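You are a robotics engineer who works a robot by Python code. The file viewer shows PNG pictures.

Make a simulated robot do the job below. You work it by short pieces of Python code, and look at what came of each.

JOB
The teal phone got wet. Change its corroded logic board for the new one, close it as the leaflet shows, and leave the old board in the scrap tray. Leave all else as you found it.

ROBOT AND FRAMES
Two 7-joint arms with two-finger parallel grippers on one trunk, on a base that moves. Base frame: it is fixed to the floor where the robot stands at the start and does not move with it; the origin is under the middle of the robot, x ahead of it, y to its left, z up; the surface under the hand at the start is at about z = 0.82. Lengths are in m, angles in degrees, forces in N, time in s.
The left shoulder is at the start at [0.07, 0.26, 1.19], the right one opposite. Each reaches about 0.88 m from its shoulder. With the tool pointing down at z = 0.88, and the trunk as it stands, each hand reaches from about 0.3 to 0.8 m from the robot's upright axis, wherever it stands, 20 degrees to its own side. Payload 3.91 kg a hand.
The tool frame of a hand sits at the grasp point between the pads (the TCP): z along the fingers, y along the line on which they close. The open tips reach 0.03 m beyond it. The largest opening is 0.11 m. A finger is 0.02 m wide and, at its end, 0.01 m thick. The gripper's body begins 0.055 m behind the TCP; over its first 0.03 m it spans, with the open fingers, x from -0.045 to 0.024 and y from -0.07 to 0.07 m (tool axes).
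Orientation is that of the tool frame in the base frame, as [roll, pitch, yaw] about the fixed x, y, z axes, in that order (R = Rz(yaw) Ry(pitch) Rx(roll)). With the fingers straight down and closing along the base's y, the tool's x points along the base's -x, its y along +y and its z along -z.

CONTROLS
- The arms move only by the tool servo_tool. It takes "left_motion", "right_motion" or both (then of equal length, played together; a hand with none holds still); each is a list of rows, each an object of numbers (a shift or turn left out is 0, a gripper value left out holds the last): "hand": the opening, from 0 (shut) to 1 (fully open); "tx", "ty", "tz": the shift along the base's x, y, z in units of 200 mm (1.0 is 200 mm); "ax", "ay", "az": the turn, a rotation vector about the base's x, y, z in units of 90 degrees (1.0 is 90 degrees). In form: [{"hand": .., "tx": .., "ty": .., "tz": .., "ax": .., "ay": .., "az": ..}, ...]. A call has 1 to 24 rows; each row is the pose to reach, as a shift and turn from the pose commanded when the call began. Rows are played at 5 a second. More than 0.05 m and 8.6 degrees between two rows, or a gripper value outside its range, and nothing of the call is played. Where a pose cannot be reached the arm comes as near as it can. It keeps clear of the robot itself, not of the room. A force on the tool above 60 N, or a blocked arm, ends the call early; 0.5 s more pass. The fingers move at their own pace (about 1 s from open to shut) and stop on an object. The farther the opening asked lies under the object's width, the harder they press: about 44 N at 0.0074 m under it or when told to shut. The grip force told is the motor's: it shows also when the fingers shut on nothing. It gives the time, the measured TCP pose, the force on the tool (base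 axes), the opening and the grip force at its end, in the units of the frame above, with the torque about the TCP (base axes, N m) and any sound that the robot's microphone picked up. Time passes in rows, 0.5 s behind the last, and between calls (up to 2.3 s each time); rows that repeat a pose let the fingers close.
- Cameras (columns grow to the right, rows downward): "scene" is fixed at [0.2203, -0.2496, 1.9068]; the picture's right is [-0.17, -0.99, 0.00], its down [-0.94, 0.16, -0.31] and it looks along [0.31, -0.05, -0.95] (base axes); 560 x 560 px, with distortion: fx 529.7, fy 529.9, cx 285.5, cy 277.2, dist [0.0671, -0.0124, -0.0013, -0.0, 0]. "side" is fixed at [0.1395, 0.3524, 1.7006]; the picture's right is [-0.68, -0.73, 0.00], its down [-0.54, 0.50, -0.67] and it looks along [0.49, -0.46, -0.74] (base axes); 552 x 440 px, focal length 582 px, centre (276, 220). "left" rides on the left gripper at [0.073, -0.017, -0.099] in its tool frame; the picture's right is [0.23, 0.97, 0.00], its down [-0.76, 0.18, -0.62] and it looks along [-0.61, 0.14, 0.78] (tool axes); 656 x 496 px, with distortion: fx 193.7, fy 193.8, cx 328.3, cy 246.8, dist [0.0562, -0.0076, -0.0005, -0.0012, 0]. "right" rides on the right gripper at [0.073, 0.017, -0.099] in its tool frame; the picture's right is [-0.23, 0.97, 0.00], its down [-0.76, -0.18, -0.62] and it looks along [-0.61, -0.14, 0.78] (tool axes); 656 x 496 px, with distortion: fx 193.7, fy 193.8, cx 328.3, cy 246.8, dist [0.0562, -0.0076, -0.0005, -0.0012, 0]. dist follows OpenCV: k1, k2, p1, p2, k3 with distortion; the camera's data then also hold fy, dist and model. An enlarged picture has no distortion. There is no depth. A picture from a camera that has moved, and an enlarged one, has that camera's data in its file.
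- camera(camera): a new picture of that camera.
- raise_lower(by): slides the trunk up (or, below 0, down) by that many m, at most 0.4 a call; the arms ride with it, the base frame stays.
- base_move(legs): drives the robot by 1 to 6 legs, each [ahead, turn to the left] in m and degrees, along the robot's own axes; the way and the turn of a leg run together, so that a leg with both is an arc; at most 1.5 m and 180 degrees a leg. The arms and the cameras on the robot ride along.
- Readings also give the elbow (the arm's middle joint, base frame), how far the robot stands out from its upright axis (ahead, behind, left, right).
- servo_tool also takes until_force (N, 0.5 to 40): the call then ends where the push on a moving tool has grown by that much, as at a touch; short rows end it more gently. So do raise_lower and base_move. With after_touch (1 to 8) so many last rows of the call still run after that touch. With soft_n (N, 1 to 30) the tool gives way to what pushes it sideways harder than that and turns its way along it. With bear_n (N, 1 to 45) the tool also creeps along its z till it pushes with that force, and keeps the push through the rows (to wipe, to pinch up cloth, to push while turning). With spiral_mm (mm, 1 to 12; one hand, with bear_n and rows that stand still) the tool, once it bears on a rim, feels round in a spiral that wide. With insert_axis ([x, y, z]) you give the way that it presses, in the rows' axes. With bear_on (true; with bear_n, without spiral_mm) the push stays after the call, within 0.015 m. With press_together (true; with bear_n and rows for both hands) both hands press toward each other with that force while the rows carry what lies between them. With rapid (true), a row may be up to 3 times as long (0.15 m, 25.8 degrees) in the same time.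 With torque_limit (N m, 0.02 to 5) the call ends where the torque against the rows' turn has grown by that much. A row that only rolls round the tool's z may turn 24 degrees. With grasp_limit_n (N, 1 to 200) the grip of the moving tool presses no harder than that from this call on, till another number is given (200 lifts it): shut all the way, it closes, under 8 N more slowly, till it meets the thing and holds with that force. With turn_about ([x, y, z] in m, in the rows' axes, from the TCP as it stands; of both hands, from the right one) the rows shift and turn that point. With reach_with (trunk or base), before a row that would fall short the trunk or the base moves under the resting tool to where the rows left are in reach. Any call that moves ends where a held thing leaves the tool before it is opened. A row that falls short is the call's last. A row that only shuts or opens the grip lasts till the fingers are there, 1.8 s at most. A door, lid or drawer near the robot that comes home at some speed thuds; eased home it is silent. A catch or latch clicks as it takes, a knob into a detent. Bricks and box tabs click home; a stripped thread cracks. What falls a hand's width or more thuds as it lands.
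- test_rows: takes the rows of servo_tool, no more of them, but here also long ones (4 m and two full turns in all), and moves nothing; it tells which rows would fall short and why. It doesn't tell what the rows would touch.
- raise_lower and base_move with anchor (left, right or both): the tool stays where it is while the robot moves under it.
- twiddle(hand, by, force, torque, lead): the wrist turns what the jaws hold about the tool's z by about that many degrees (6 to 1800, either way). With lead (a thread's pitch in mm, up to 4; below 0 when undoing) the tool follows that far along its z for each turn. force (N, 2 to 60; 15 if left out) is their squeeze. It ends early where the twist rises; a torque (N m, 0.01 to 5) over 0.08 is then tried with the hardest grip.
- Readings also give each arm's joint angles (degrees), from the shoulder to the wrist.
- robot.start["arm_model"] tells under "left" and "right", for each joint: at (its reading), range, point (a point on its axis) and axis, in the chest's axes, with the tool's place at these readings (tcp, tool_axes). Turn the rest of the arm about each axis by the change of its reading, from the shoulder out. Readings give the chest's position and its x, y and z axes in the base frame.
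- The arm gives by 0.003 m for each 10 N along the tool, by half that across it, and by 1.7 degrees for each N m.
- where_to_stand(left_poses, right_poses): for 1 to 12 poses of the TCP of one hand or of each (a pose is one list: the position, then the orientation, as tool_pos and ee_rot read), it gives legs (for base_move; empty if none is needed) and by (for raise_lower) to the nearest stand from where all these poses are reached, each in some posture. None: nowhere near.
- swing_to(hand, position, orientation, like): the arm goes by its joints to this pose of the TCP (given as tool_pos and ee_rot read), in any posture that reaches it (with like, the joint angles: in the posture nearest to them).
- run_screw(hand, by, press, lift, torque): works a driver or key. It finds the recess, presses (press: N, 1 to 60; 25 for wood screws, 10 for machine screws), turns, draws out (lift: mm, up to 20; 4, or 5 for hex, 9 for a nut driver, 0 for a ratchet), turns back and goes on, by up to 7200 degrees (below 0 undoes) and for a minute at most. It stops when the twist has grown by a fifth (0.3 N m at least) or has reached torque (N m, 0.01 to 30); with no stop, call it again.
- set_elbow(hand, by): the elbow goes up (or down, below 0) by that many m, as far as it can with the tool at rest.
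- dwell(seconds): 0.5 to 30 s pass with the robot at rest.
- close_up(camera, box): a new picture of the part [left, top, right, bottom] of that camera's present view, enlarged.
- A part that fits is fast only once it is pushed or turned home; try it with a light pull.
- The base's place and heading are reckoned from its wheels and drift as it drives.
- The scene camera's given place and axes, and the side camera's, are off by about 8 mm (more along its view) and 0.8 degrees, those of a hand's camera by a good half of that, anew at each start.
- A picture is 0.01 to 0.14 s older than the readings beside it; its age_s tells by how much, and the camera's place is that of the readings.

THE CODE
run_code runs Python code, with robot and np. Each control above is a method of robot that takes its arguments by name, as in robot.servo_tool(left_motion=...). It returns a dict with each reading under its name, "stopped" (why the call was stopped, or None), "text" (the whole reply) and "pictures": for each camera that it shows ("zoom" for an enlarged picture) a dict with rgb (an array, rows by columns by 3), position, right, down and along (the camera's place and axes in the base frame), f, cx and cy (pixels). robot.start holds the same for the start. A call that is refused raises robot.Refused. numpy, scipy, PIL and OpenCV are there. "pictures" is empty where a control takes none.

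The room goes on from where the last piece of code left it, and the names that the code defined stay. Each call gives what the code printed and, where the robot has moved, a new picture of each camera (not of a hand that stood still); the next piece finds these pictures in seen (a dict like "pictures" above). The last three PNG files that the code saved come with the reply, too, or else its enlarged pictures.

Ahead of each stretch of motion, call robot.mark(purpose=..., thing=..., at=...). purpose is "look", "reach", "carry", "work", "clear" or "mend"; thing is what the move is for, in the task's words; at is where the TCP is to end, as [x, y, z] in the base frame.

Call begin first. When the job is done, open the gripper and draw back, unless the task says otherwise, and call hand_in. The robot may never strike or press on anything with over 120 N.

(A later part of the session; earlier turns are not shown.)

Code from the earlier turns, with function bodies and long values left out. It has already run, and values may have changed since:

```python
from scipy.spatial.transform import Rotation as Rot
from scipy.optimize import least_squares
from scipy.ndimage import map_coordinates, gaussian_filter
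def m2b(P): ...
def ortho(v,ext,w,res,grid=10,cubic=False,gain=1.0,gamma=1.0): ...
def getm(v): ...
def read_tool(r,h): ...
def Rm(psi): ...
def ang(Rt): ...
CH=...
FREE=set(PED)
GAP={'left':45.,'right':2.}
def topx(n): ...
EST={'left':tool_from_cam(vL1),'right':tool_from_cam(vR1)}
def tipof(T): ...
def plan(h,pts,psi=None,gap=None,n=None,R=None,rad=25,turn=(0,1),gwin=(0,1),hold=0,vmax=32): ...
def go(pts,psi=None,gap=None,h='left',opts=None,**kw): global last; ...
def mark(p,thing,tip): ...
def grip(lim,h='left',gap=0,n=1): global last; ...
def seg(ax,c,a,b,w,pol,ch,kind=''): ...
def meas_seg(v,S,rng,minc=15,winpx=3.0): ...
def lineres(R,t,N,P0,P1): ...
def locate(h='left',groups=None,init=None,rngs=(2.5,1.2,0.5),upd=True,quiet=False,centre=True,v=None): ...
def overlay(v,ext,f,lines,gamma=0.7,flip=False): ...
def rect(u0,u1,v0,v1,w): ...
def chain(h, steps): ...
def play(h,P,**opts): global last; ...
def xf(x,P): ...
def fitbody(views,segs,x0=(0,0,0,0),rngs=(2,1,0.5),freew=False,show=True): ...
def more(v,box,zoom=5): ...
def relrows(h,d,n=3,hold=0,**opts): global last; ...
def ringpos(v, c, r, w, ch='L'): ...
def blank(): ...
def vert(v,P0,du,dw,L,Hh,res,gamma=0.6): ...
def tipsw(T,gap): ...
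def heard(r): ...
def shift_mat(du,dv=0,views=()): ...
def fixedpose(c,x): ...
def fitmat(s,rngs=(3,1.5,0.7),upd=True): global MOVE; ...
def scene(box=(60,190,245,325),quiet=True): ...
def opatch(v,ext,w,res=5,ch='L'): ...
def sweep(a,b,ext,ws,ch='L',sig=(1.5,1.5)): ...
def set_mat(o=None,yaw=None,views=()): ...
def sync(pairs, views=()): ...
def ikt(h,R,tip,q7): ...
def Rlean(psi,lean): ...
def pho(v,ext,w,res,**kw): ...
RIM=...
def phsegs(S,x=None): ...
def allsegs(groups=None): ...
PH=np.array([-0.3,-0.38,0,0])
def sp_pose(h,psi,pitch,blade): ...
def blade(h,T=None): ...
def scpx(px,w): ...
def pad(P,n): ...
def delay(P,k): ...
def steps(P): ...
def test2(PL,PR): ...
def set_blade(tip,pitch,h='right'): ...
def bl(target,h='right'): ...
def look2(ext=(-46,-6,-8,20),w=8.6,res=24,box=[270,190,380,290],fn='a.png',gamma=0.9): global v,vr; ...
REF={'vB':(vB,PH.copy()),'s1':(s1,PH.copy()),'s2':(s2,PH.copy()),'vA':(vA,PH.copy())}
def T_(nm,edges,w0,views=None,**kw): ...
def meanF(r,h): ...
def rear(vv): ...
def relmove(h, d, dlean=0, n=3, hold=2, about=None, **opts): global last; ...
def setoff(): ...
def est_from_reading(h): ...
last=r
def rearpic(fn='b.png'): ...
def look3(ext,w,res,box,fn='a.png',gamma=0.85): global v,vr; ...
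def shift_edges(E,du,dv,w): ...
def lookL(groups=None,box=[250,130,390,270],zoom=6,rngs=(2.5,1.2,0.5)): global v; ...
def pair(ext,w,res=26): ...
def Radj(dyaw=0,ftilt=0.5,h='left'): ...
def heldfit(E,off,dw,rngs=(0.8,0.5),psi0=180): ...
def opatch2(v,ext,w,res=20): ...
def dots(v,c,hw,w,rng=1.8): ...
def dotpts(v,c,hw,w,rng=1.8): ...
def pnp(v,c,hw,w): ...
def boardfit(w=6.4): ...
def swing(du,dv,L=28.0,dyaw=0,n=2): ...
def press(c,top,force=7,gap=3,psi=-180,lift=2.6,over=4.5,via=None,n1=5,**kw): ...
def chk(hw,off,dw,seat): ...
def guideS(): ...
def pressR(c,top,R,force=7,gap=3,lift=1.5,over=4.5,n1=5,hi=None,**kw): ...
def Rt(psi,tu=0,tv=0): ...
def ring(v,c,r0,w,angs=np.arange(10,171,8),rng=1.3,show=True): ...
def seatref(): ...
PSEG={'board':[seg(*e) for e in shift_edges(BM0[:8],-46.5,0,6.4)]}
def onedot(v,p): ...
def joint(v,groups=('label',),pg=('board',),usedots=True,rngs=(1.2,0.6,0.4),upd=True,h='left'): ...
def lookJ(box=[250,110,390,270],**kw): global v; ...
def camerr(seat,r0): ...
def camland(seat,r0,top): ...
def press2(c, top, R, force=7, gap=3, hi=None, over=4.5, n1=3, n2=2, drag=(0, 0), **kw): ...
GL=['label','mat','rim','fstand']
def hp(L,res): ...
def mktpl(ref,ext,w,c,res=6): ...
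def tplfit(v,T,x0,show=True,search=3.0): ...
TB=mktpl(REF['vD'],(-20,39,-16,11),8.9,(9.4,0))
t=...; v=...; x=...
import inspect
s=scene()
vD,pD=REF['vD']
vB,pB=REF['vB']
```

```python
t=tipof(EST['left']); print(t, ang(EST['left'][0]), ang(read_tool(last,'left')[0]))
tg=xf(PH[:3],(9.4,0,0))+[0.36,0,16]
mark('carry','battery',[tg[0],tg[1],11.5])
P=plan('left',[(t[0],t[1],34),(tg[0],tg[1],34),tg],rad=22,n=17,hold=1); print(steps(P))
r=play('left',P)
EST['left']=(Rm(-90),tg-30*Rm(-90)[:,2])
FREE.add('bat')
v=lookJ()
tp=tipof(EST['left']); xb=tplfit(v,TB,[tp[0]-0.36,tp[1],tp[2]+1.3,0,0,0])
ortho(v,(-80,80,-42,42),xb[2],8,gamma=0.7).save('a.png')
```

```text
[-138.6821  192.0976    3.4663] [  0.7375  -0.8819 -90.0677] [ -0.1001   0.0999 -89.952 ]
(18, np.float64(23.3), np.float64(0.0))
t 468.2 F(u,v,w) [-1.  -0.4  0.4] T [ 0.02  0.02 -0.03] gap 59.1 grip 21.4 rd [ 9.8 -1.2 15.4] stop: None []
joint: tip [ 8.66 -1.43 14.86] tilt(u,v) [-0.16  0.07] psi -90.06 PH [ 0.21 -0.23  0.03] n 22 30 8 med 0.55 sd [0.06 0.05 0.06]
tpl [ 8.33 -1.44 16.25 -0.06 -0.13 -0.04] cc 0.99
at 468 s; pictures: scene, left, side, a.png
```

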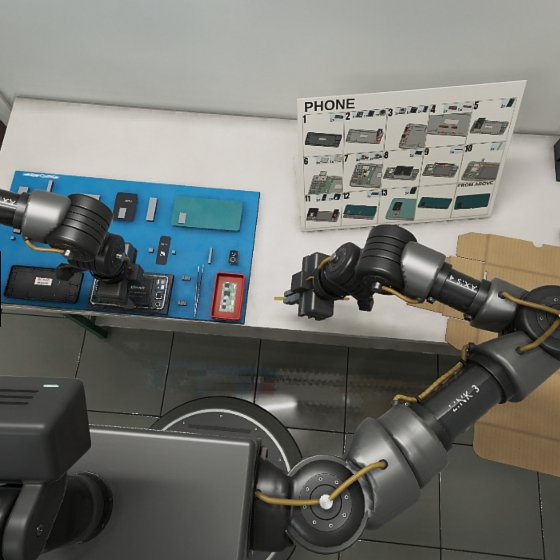

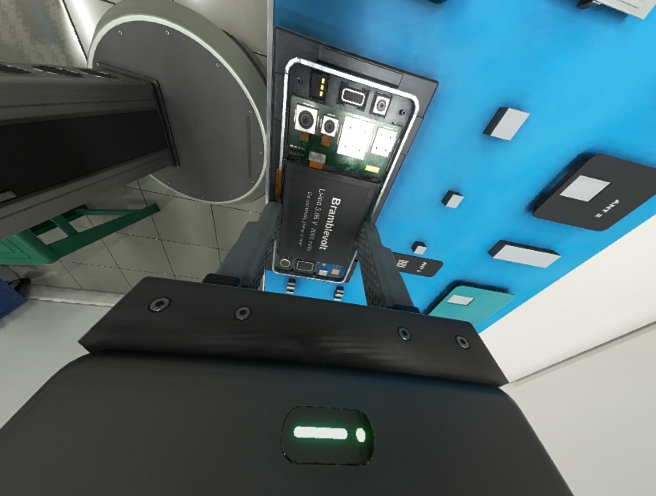

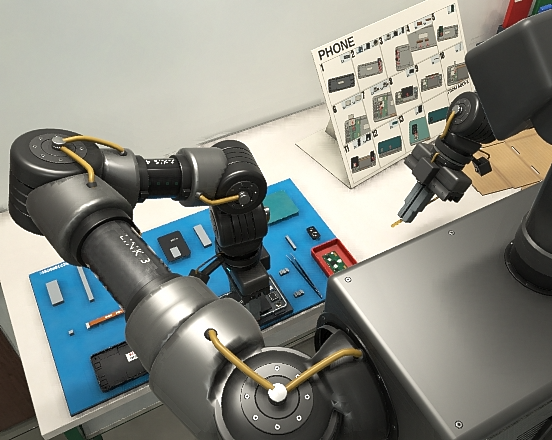

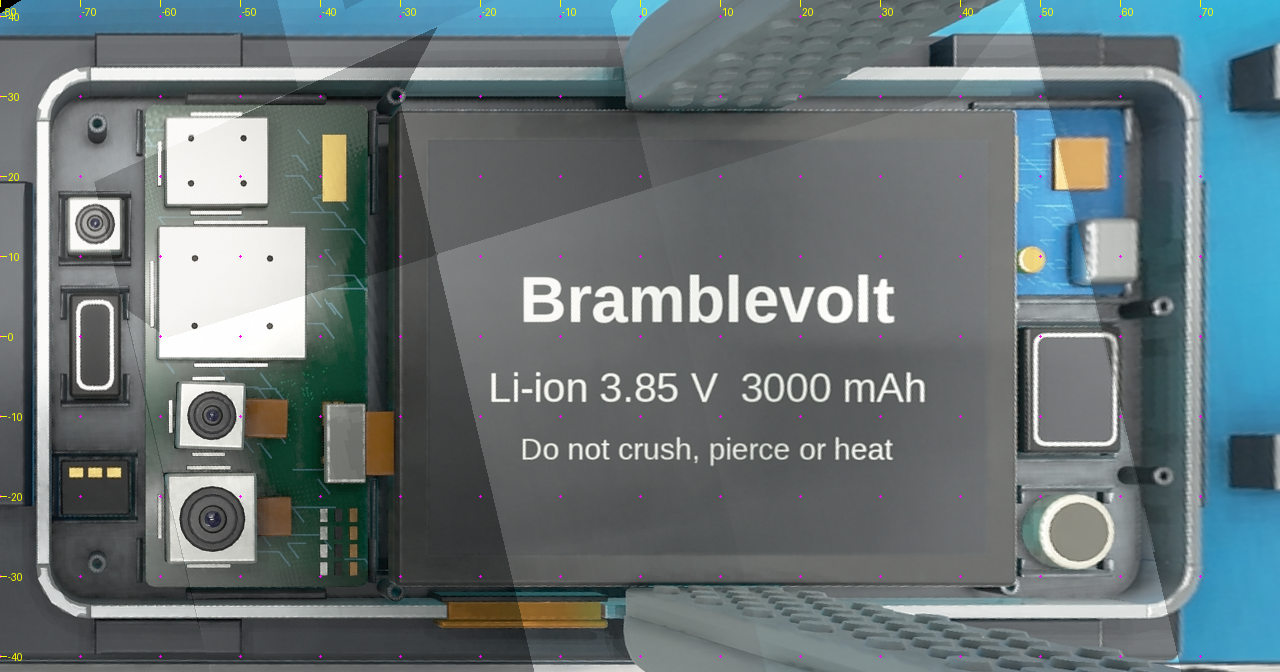

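```python
sb=xf(PH[:3],(9.4,0,0)); tp=tipof(EST['left']); d=sb[:2]-xb[:2]
tg=np.array([tp[0]+d[0],tp[1]+d[1],11.7])
r=go([(tg[0],tg[1],13.6),tg],R=Radj(PH[2]-xb[5],0.5),rad=1,n=4,hold=2)
v=lookJ()
tp=tipof(EST['left']); xb=tplfit(v,TB,[tp[0]-0.33,tp[1],tp[2]+1.39,0,0,0]); print('err',np.round(xb[:2]-xf(PH[:3],(9.4,0,0))[:2],2),round(xb[5]-PH[2],2))
ortho(v,(-80,80,-42,42),xb[2],8,gamma=0.7).save('a.png')
```

```text
t 469.5 F(u,v,w) [ 0.4 -0.9 -0.1] T [-0.02  0.01 -0.01] gap 59.1 grip 20.9 rd [10.6 -0.1 12.6] stop: None []
joint: tip [10.11  0.6  11.85] tilt(u,v) [-0.15  0.04] psi -90.06 PH [ 0.17 -0.18  0.05] n 22 28 8 med 0.57 sd [0.05 0.05 0.05]
tpl [ 9.78  0.59 13.24 -0.05 -0.16 -0.04] cc 0.99
err [0.21 0.77] -0.09
at 470 s; pictures: scene, left, side, a.png
```

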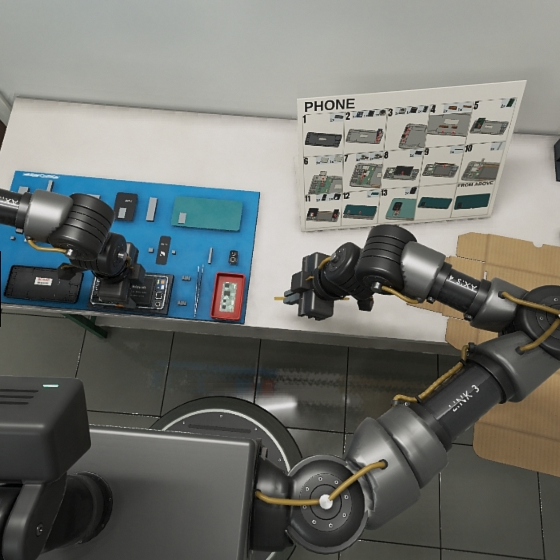

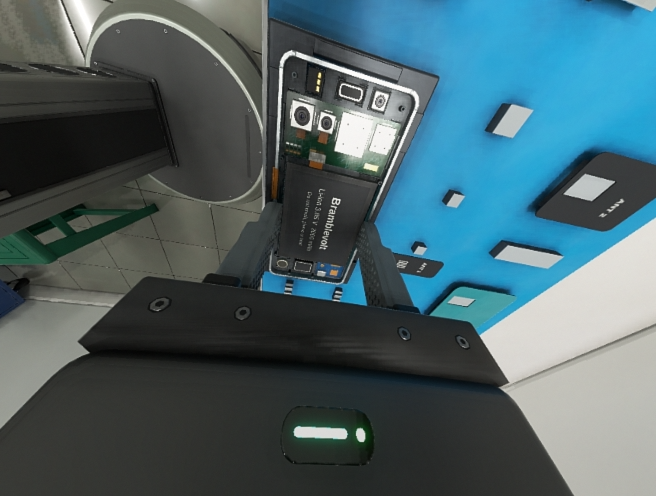

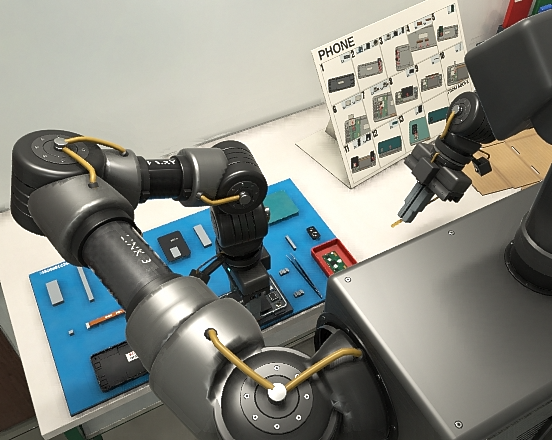

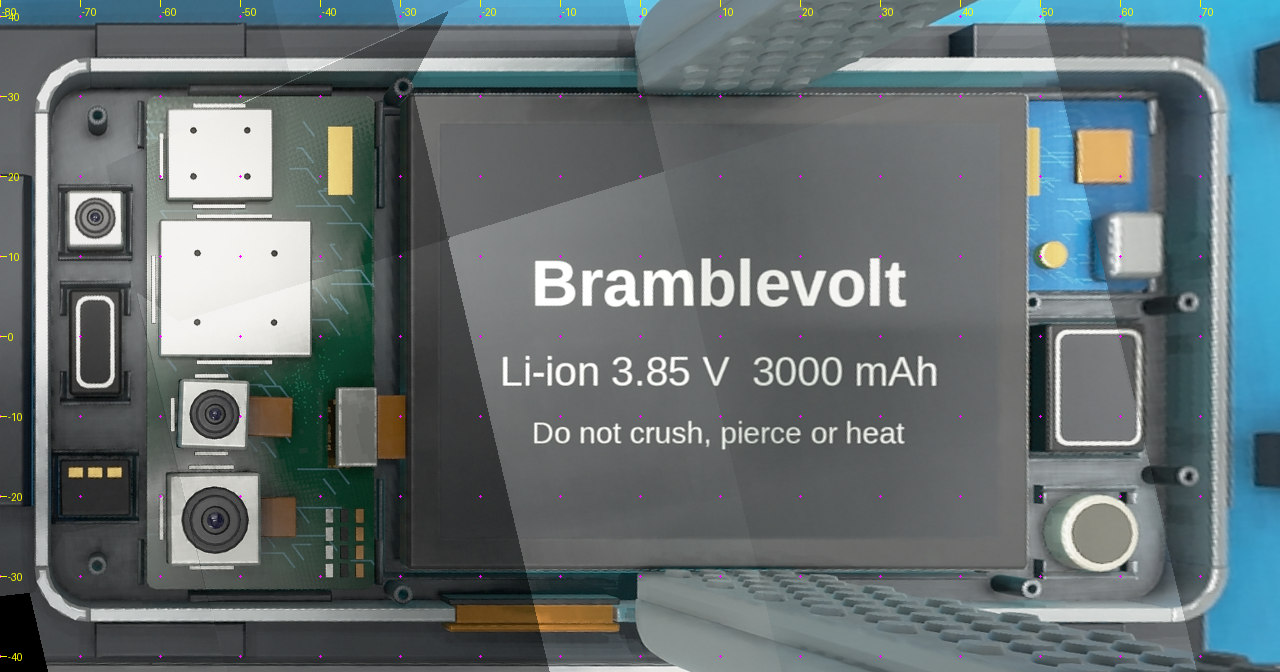

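```python
tp=tipof(EST['left']); tg=np.array([tp[0]-0.15,tp[1]-0.65,11.5])
r=go([tg],R=EST['left'][0],n=2,hold=1)
v=lookJ()
tp=tipof(EST['left']); xb=tplfit(v,TB,[tp[0]-0.33,tp[1],tp[2]+1.39,0,0,0]); print('err',np.round(xb[:2]-xf(PH[:3],(9.4,0,0))[:2],2),round(xb[5]-PH[2],2))
```

```text
t 470.2 F(u,v,w) [-0.3 -0.1  0.2] T [-0.01 -0.    0.01] gap 59.1 grip 20.8 rd [11.  -0.  11.5] stop: None []
joint: tip [10.3  -0.31 11.58] tilt(u,v) [-0.14  0.05] psi -90.06 PH [ 0.18 -0.21  0.01] n 22 29 8 med 0.63 sd [0.05 0.05 0.05]
tpl [ 9.97 -0.32 12.98 -0.04 -0.16 -0.04] cc 0.99
err [ 0.39 -0.11] -0.06
at 470 s; pictures: scene, side, 3829_zoom.png, 3830_zoom.png, 3831_zoom.png
```

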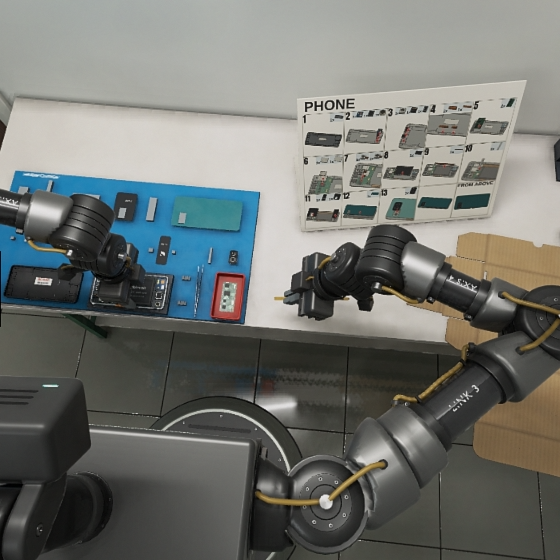

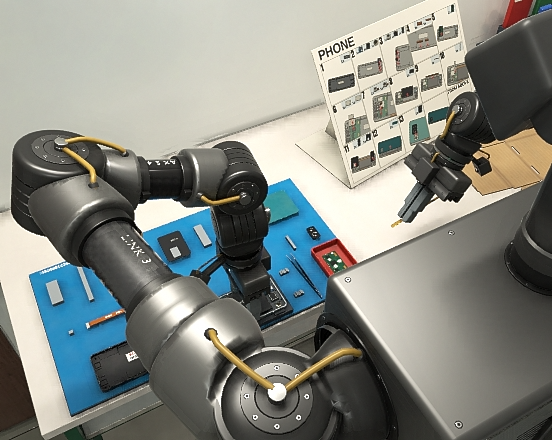

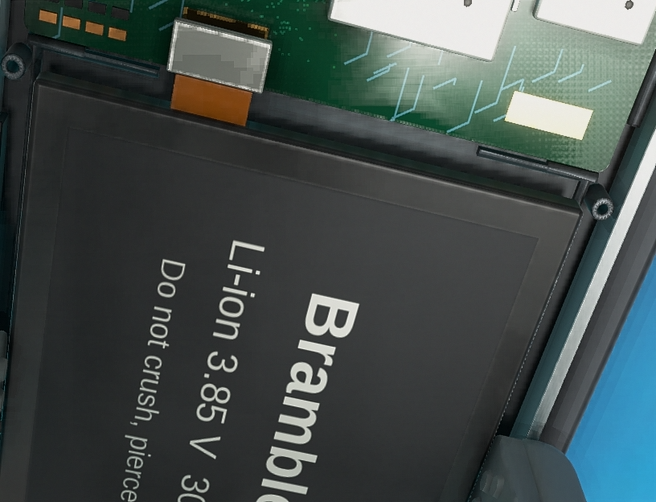

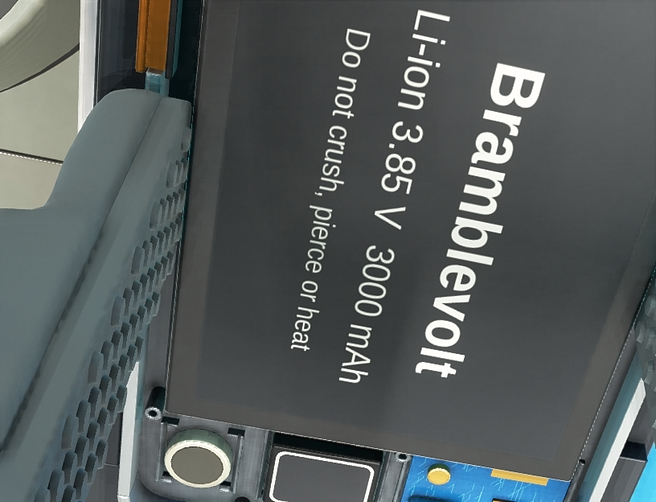

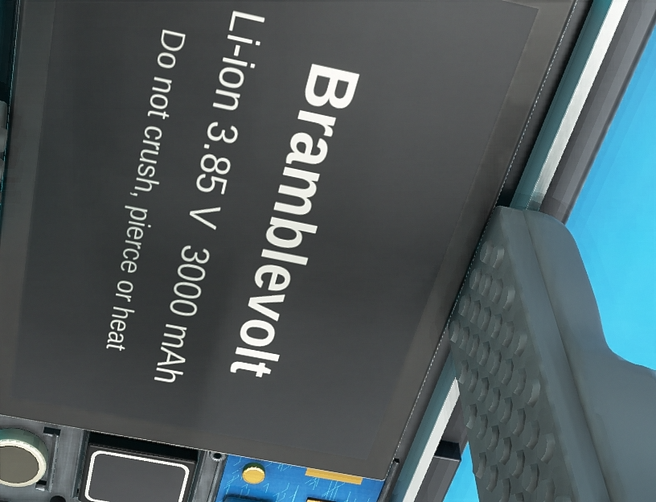

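```python
mark('clear','battery',tipof(EST['left']))
r=grip(24,'left',gap=65); print(heard(r))
v=lookJ()
xb=tplfit(v,TB,[9.6,-0.2,9.0,0,0,0]); print('err',np.round(xb[:2]-xf(PH[:3],(9.4,0,0))[:2],2),round(xb[5]-PH[2],2))
ortho(v,(-80,80,-42,42),8.9,8,gamma=0.7).save('a.png')
```

```text
t 471.0 F(u,v,w) [ 0.6  1.2 -0.5] T [ 0.   -0.01 -0.01] gap 64.9 grip 0.0 rd [11.   0.  11.3] stop: None []
[]
joint: tip [10.43 -0.15 11.42] tilt(u,v) [-0.16  0.06] psi -89.55 PH [ 0.19 -0.21  0.02] n 22 33 8 med 0.66 sd [0.05 0.05 0.05]
tpl [ 9.49 -0.27  8.85 -0.02 -0.14  0.1 ] cc 0.99
err [-0.1  -0.06] 0.08
at 471 s; pictures: scene, left, side, a.png
```

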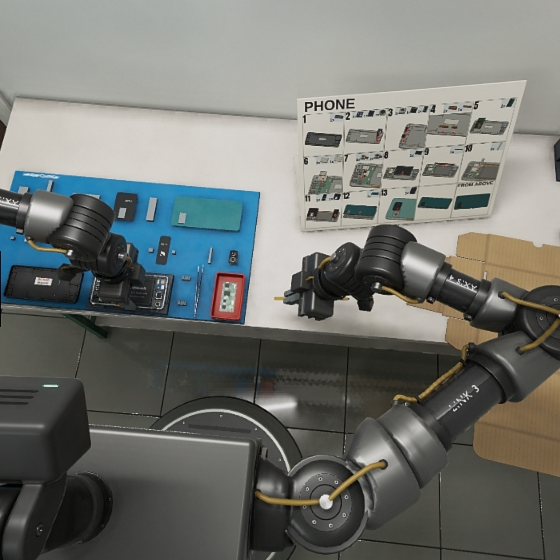

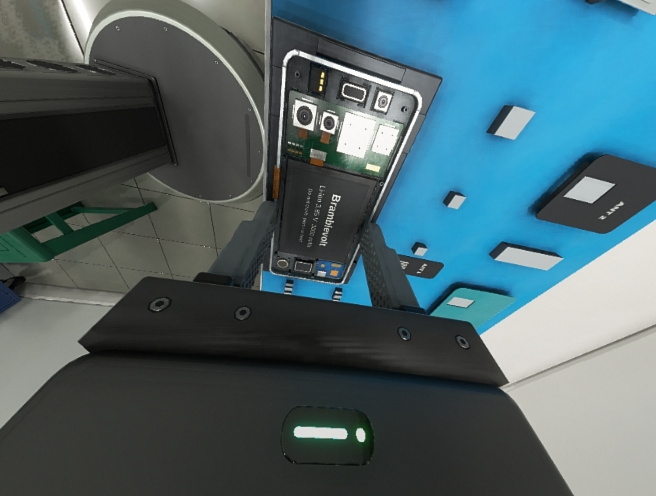

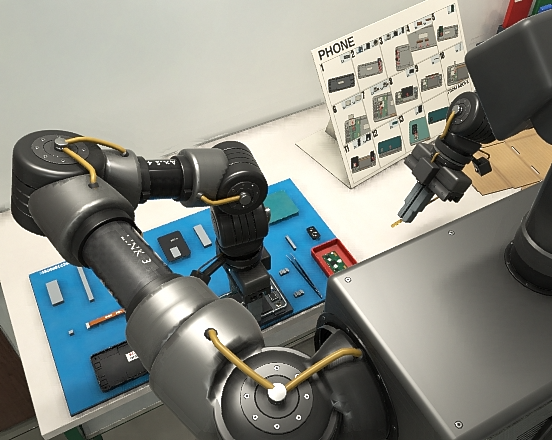

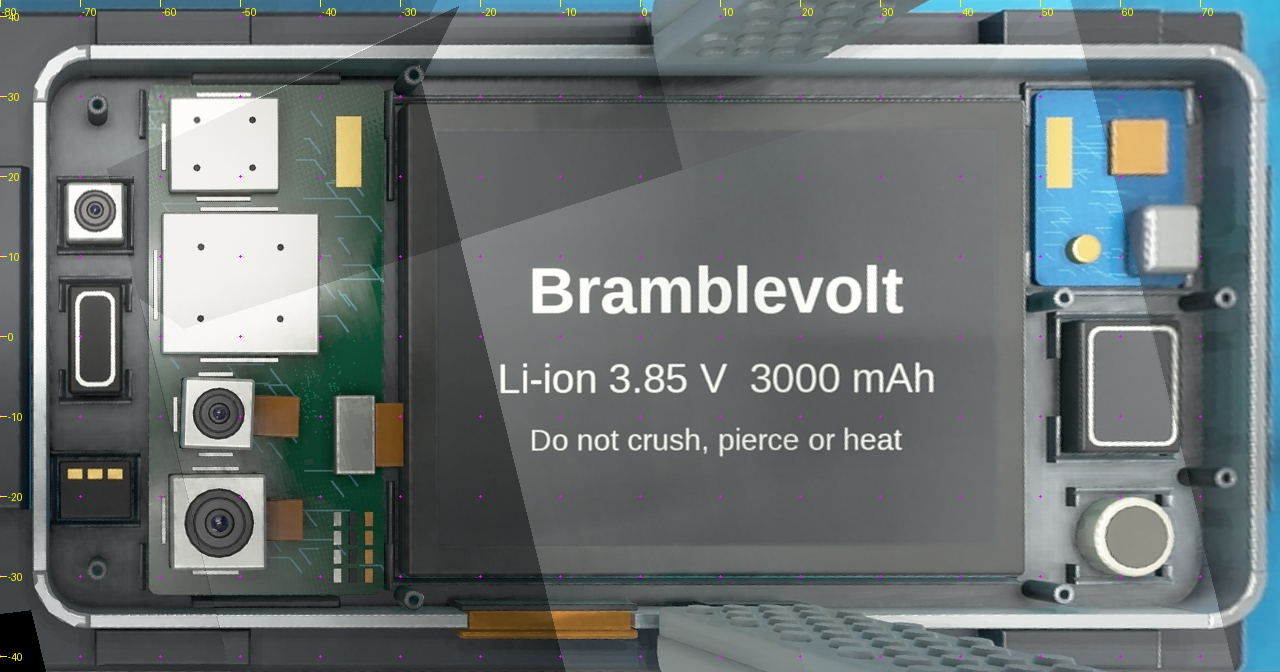

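```python
mark('work','battery',[9.6,-0.2,8.9])
r=press2((9.6,-0.2),8.9,Rm(-90),force=6,gap=6,hi=13,n1=1,n2=4)
v=lookJ()
xb=tplfit(v,TB,[9.6,-0.2,9.0,0,0,0]); print('err',np.round(xb[:2]-xf(PH[:3],(9.4,0,0))[:2],2),round(xb[5]-PH[2],2))
ortho(v,(-80,80,-42,42),8.9,8,gamma=0.7).save('a.png')
```

```text
t 473.5 F(u,v,w) [0.1 0.1 0. ] T [-0.02  0.    0.01] gap 16.2 grip 0.2 rd [11.8  0.9  9.2] stop: stopped in row 10 (left hand): the force on the tool changed by as much as was asked; the commanded pose now lies on the row's line, as far along as the tool got ['heard: snap', "stopped in row 10 (left hand): the force on the tool changed by as much as was asked; the commanded pose now lies on the row's line, as far along as the tool got"]
['heard: snap']
joint: tip [10.08  0.23  9.16] tilt(u,v) [0.03 0.14] psi -90.25 PH [0.17 0.24 0.23] n 26 22 8 med 0.65 sd [0.06 0.05 0.07]
tpl [ 9.59  0.22  8.57  0.09 -0.28  0.3 ] cc 0.66
err [ 0.02 -0.06] 0.06
at 474 s; pictures: scene, left, side, a.png
```

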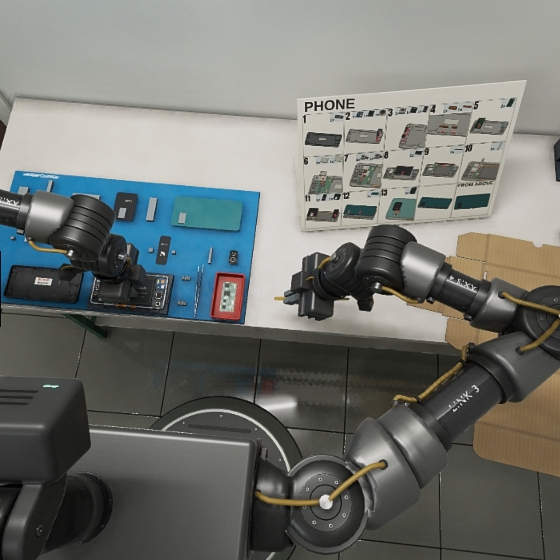

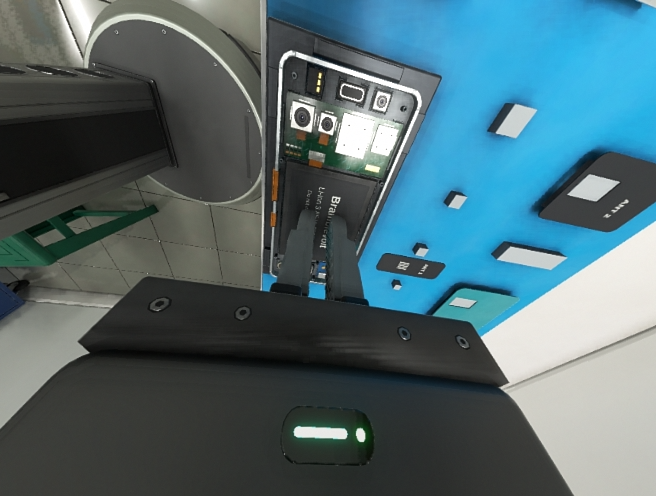

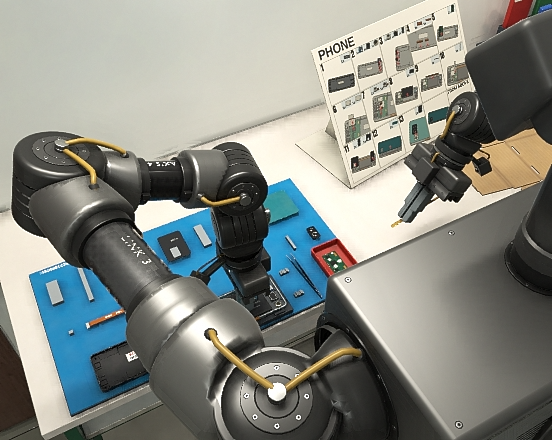

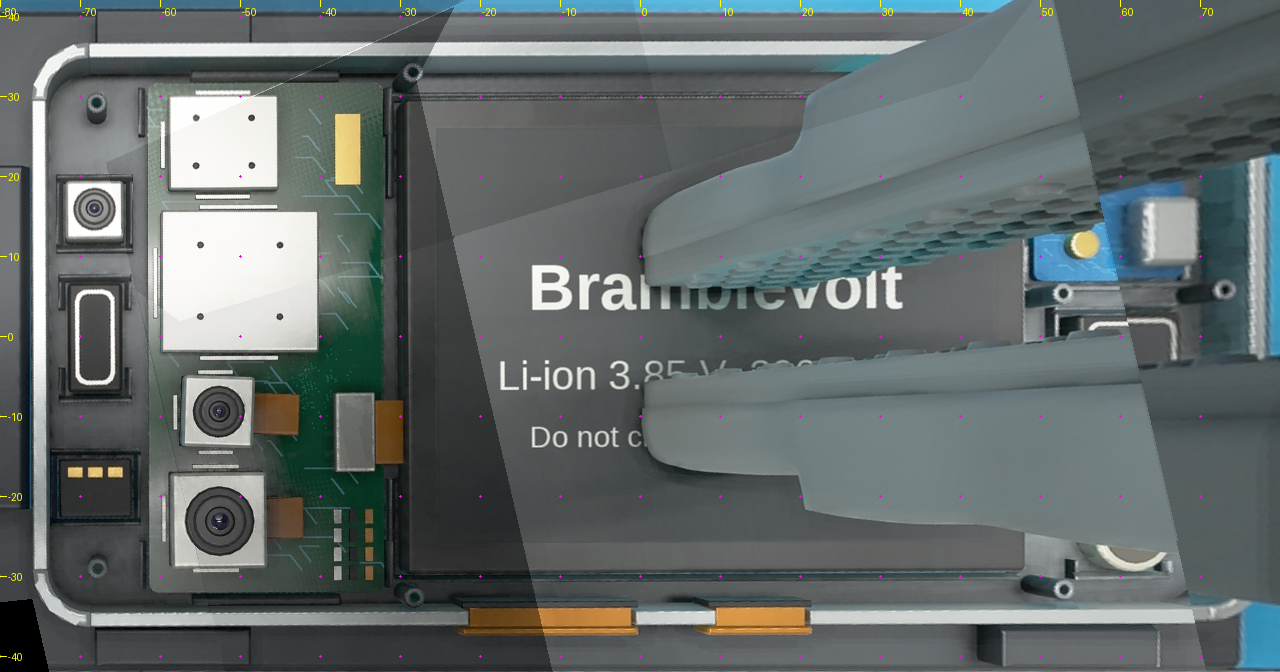

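```python
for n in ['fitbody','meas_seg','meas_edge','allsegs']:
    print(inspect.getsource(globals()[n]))
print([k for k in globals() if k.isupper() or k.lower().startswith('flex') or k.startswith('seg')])
print(RIM[:2], PSEG.keys())
vC,pC=REF['vC']; print(pC); ortho(vC,(-45,65,12,38),9.3,11,grid=5,gamma=0.7).save('a.png')
```

```text
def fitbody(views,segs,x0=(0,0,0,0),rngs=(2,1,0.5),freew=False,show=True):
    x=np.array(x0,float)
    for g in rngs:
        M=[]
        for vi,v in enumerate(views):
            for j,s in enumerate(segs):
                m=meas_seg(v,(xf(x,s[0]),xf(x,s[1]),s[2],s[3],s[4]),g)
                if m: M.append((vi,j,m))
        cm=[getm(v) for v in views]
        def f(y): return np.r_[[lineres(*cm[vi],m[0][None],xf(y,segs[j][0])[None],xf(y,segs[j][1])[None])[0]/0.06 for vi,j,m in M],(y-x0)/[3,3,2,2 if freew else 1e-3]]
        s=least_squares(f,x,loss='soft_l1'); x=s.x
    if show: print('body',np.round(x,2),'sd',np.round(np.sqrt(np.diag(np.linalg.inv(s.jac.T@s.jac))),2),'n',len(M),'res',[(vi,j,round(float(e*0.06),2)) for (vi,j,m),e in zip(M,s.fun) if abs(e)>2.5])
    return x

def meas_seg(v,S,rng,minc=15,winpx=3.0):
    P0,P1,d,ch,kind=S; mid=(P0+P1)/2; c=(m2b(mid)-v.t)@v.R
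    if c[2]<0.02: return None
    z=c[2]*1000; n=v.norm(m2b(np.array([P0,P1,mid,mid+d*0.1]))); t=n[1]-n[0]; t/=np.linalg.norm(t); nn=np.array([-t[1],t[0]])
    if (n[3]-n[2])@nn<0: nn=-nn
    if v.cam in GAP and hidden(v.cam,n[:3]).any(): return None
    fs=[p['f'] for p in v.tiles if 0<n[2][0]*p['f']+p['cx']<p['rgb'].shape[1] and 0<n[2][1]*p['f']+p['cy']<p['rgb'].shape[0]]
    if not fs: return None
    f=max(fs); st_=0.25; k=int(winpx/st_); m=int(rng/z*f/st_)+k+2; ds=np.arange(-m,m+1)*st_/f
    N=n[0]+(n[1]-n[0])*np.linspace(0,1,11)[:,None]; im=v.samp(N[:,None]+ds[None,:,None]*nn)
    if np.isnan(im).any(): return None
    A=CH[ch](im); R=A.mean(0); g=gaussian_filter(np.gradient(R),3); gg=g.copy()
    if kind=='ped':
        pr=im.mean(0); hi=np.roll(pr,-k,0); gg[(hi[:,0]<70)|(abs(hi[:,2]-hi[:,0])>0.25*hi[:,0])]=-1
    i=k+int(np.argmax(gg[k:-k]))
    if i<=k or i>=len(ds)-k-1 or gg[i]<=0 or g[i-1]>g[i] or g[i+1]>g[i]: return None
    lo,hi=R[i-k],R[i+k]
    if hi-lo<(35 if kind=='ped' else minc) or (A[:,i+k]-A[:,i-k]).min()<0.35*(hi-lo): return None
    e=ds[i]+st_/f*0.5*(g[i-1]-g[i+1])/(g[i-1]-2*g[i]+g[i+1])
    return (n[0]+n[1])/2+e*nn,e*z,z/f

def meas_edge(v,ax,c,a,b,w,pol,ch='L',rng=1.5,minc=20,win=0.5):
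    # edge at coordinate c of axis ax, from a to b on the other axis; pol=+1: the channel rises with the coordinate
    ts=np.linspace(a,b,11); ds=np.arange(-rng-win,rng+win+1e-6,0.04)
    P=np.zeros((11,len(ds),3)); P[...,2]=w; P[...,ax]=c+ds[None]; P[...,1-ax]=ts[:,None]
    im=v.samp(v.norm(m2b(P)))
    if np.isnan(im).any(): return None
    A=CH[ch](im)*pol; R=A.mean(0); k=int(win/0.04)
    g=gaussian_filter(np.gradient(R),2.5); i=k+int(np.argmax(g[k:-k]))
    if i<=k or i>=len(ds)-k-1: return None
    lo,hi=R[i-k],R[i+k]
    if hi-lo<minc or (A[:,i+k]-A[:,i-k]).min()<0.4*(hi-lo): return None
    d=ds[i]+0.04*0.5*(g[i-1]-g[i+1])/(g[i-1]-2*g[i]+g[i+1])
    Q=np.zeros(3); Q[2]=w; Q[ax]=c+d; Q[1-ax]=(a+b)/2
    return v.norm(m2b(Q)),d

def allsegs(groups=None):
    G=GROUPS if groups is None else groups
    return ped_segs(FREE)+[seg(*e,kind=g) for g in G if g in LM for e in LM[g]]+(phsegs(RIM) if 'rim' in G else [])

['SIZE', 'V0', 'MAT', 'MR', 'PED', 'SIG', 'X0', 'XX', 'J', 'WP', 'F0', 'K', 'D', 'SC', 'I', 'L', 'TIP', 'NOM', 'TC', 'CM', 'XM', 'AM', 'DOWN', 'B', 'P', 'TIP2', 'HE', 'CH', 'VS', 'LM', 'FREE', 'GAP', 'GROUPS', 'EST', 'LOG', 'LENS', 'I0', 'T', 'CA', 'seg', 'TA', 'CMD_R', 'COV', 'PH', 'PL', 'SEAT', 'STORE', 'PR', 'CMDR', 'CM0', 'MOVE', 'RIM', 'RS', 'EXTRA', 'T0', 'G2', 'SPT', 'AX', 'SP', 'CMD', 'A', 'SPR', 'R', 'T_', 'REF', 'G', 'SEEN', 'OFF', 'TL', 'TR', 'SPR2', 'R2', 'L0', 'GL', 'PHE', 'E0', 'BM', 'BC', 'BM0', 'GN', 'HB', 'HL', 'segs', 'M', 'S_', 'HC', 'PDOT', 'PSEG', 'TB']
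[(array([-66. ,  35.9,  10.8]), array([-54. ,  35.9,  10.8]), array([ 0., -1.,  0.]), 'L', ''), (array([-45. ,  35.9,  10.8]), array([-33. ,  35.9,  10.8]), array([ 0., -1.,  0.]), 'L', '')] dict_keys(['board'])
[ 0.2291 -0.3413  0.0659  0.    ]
at 474 s; pictures: a.png
```

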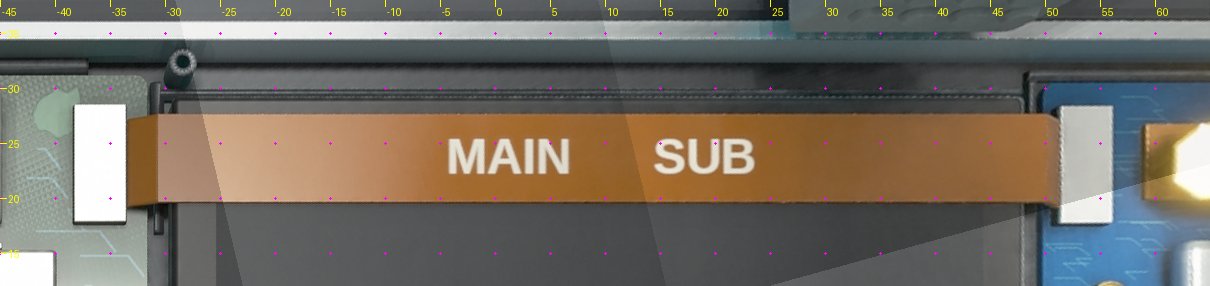

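```python
t=tipof(EST['left']); tg=np.array([-201.3,95.8,7])
mark('reach','flex cable',[-201.3,95.8,-0.8])
P=plan('left',[(t[0],t[1],30),(tg[0],tg[1],30),tg],R=Rm(-90),gap=20,rad=18,n=16,hold=1,gwin=(0.1,0.6)); print(steps(P))
r=play('left',P)
v=locate('left',GL); v=more(v,[270,120,380,280],6)
ortho(v,(-260,-110,65,125),0.3,8,gamma=0.8).save('a.png')
```

```text
(17, np.float64(23.5), np.float64(0.03))
t 477.6 F(u,v,w) [-0.4 -0.5 -0.5] T [-0.01  0.01  0.02] gap 20.4 grip 0.0 rd [-201.7   94.8    8.4] stop: None []
left seen: tip [-202.53   94.78    6.99] tilt(u,v) [ 0.25 -0.06] psi -90.12 | off est [-1.23 -1.02 -0.01] | n 27 med 0.041 bad 2 sd 0.05 | rd [-201.7   94.8    8.4]
at 478 s; pictures: scene, left, side, a.png
```

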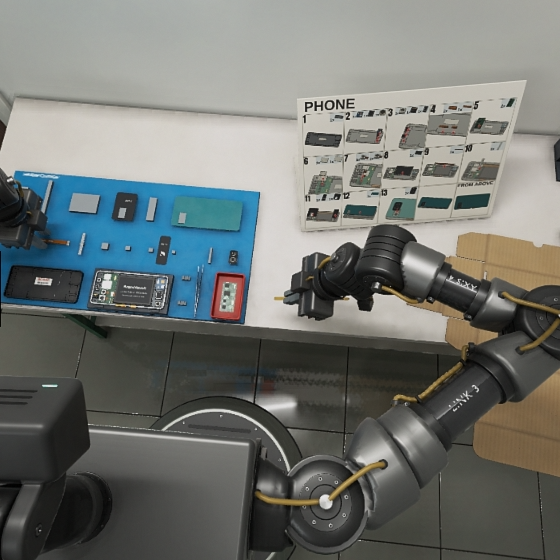

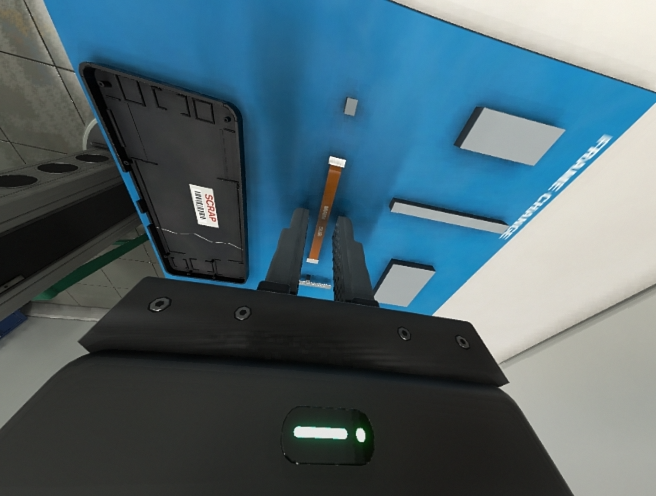

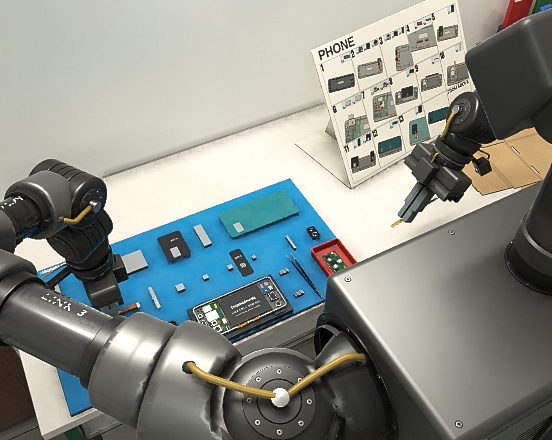

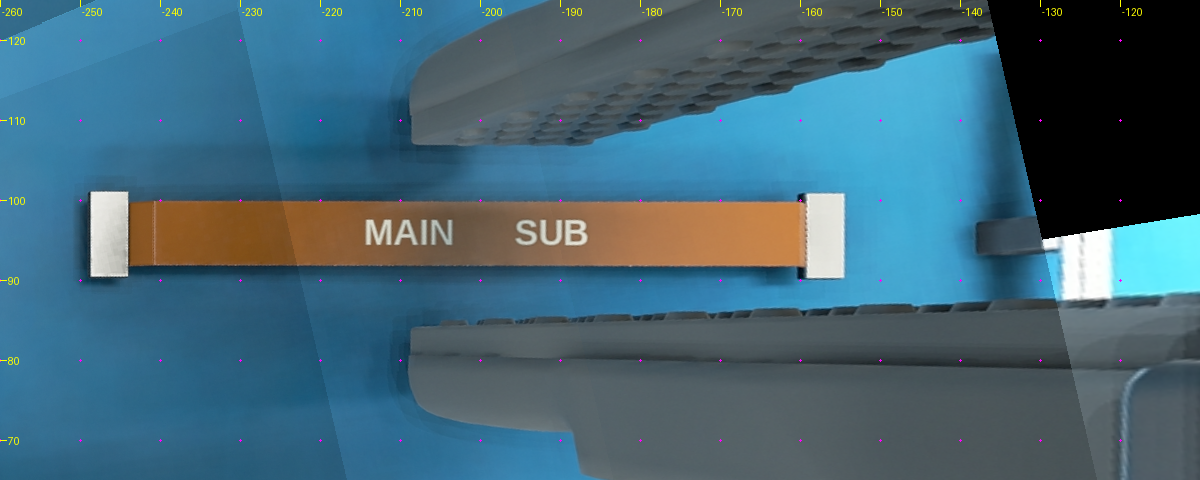

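```python
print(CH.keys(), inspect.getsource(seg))
def X6(x,P): return np.asarray(P,float)@Rot.from_rotvec(np.radians(x[3:6])).as_matrix().T+x[:3]
def fit6(views,segs,x0,sig=(3,3,3,3,3,3),rngs=(1.5,0.8,0.4),show=True,extra=None):
    x0=np.array(x0,float); x=x0.copy()
    for g in rngs:
        M=[]; R_=Rot.from_rotvec(np.radians(x[3:6])).as_matrix()
        for vi,vv in enumerate(views):
            for j,s in enumerate(segs):
                m=meas_seg(vv,(X6(x,s[0]),X6(x,s[1]),R_@s[2],s[3],s[4]),g)
                if m: M.append((vi,j,m))
        cm=[getm(vv) for vv in views]
        def f(y): return np.r_[[lineres(*cm[vi],m[0][None],X6(y,segs[j][0])[None],X6(y,segs[j][1])[None])[0]/0.06 for vi,j,m in M],(y-x0)/sig,(extra(y) if extra else [])]
        s=least_squares(f,x,loss='soft_l1'); x=s.x
    if show: print('fit6',np.round(x,2),'sd',np.round(np.sqrt(np.diag(np.linalg.inv(s.jac.T@s.jac))),2),'n',len(M),'/',len(segs),'res',[(j,round(float(e*0.06),2)) for (vi,j,m),e in zip(M,s.fun) if abs(e)>2])
    return x
CH['O']=lambda im: im[...,0]-im[...,2]
def sg(p0,p1,d,ch): return (np.array(p0,float),np.array(p1,float),np.array(d,float),ch,'')
FLEX=[sg((a,s*4,0),(a+10,s*4,0),(0,-s,0),'O') for a in (-38,-26,-14,14,27) for s in (1,-1)]
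FLEX+=[sg((-48,-4,-1.5),(-48,4,-1.5),(1,0,0),'L'),sg((-43,-3,-1.5),(-43,3,-1.5),(-1,0,0),'L'),sg((-47.3,5.5,-1.5),(-43.7,5.5,-1.5),(0,-1,0),'L'),sg((-47.3,-5.5,-1.5),(-43.7,-5.5,-1.5),(0,1,0),'L')]
FLEX+=[sg((48,-4,-1.94),(48,4,-1.94),(-1,0,0),'L'),sg((43,-3,-1.94),(43,3,-1.94),(1,0,0),'L'),sg((43.7,5.5,-1.94),(47.3,5.5,-1.94),(0,-1,0),'L'),sg((43.7,-5.5,-1.94),(47.3,-5.5,-1.94),(0,1,0),'L')]
g0=GAP['left']; GAP['left']=80
for k in ('vC','vB'):
    vv,p=REF[k]; c=xf(np.array(p[:3]),(9.5,23.9,9.3)); print(c,p[2]); fit6([vv],FLEX if k=='vC' else FLEX[:10]+FLEX[14:],np.r_[c,0,0,p[2]],sig=(3,3,0.01,0.01,0.01,3))
GAP['left']=g0
xf_=fit6([v],FLEX,[-201.3,95.8,0.3,0,0,0],sig=(3,3,0.01,0.01,0.01,3))
fit6([v],FLEX,xf_,sig=(3,3,3,0.5,3,3))
TF=mktpl(REF['vC'],(-6,25,21,27),9.3,(9.5,23.9),res=8); tplfit(v,TF,xf_)
```

```text
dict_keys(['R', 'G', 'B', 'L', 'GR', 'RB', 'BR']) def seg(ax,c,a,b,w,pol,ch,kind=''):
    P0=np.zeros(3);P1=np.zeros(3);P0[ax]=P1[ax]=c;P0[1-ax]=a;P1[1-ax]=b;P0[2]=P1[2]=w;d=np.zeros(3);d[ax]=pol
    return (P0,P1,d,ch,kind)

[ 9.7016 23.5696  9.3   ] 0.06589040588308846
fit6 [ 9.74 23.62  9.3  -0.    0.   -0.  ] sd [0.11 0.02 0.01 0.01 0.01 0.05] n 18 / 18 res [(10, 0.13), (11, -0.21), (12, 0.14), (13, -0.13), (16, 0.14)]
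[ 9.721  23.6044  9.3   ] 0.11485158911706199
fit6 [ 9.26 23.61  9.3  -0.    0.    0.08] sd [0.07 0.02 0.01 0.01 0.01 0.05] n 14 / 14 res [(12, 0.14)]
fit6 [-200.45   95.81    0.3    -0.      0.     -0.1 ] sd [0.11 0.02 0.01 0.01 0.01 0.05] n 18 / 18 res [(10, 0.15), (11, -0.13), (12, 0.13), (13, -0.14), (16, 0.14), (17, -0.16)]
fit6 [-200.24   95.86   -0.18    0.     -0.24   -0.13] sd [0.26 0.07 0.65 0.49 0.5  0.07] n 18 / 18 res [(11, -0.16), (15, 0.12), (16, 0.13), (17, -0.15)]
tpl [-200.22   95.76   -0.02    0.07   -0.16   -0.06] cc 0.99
at 478 s; pictures: none, as the robot has not moved
```

```python
tg=np.array([-200.4,95.8,-0.8])
r=go([(tg[0],tg[1],3),tg],R=Radj(0,0.6),gap=13,rad=2,n=5,hold=1)
v=locate('left',GL)
```

```text
t 479.2 F(u,v,w) [-0.2  0.3 -0.6] T [0.02 0.02 0.02] gap 13.0 grip 0.1 rd [-198.3   97.2   -1.9] stop: None []
left seen: tip [-199.39   96.61   -0.94] tilt(u,v) [ 0.26 -0.1 ] psi -90.14 | off est [ 1.01  0.81 -0.14] | n 26 med 0.047 bad 1 sd 0.05 | rd [-198.3   97.2   -1.9]
at 479 s; pictures: scene, left, side, 3881_zoom.png, 3882_zoom.png, 3883_zoom.png
```

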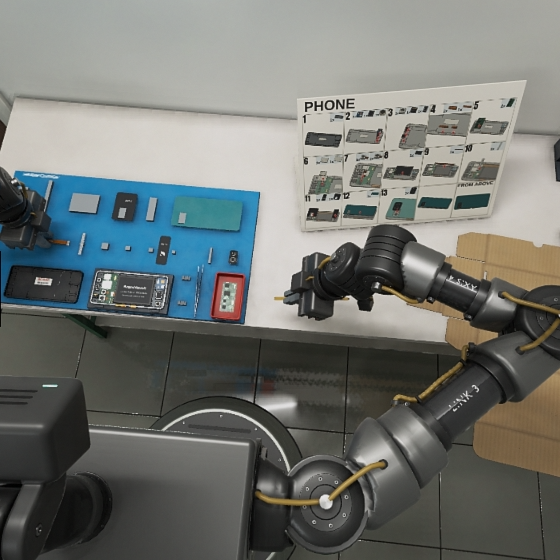

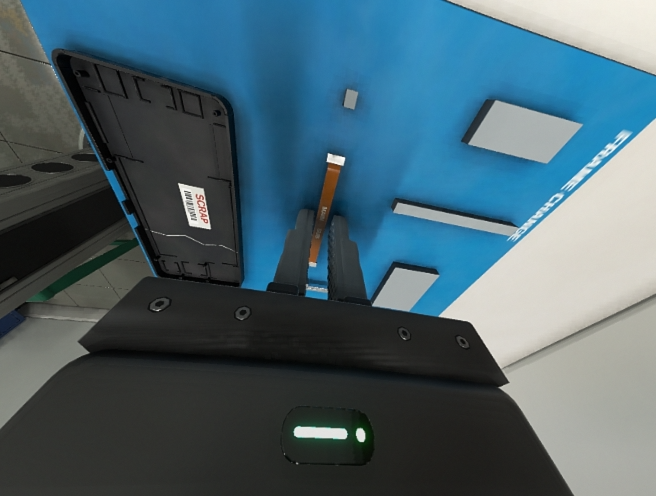

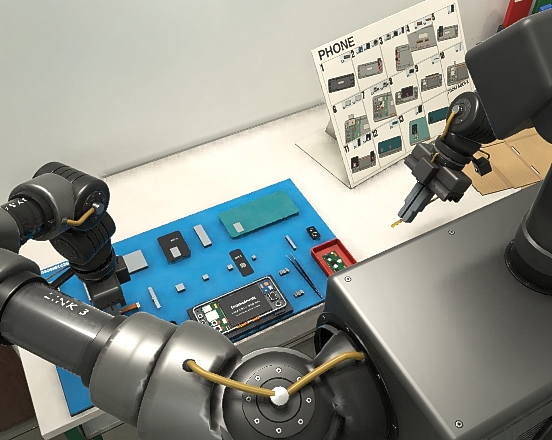

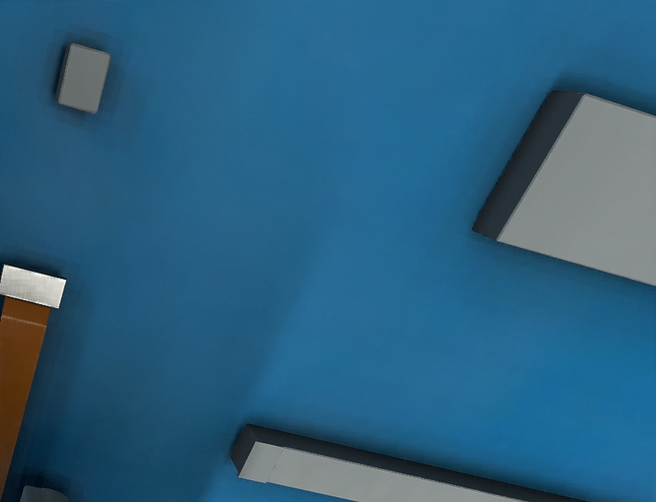

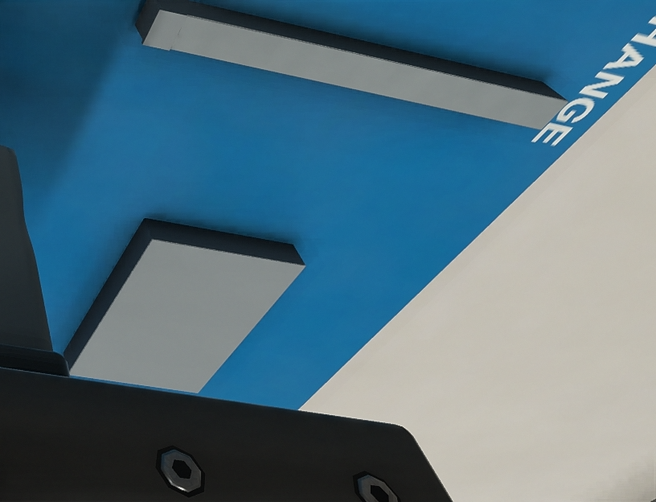

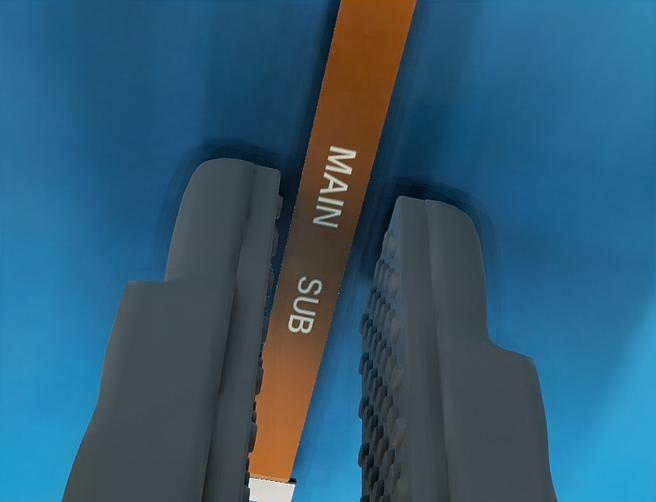

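```python
r=grip(9,'left',0,1)
v=locate('left',GL); v=more(v,[290,130,370,280],6)
tp=tipof(EST['left'])
x1=tplfit(v,TF,[-200.4,tp[1],0.3,0,0,0]); x2=fit6([v],FLEX,x1,sig=(3,3,3,1,3,3))
ortho(v,(-260,-140,80,112),0.3,10,gamma=0.8).save('a.png')
```

```text
t 480.4 F(u,v,w) [ 0.7 -1.4 -0.5] T [0.03 0.03 0.02] gap 6.7 grip 19.4 rd [-198.2   96.7   -2.4] stop: None []
left seen: tip [-199.27   96.15   -1.49] tilt(u,v) [ 0.23 -0.09] psi -90.14 | off est [ 0.12 -0.46 -0.55] | n 26 med 0.042 bad 1 sd 0.04 | rd [-198.2   96.7   -2.4]
tpl [-198.63   96.32   -1.67    8.07   -1.74   -0.29] cc 0.87
fit6 [-199.79   96.18    0.55    8.03   -2.16   -0.48] sd [0.29 0.24 1.84 0.99 2.49 0.25] n 8 / 18 res [(11, -0.14)]
at 480 s; pictures: scene, left, side, a.png
```

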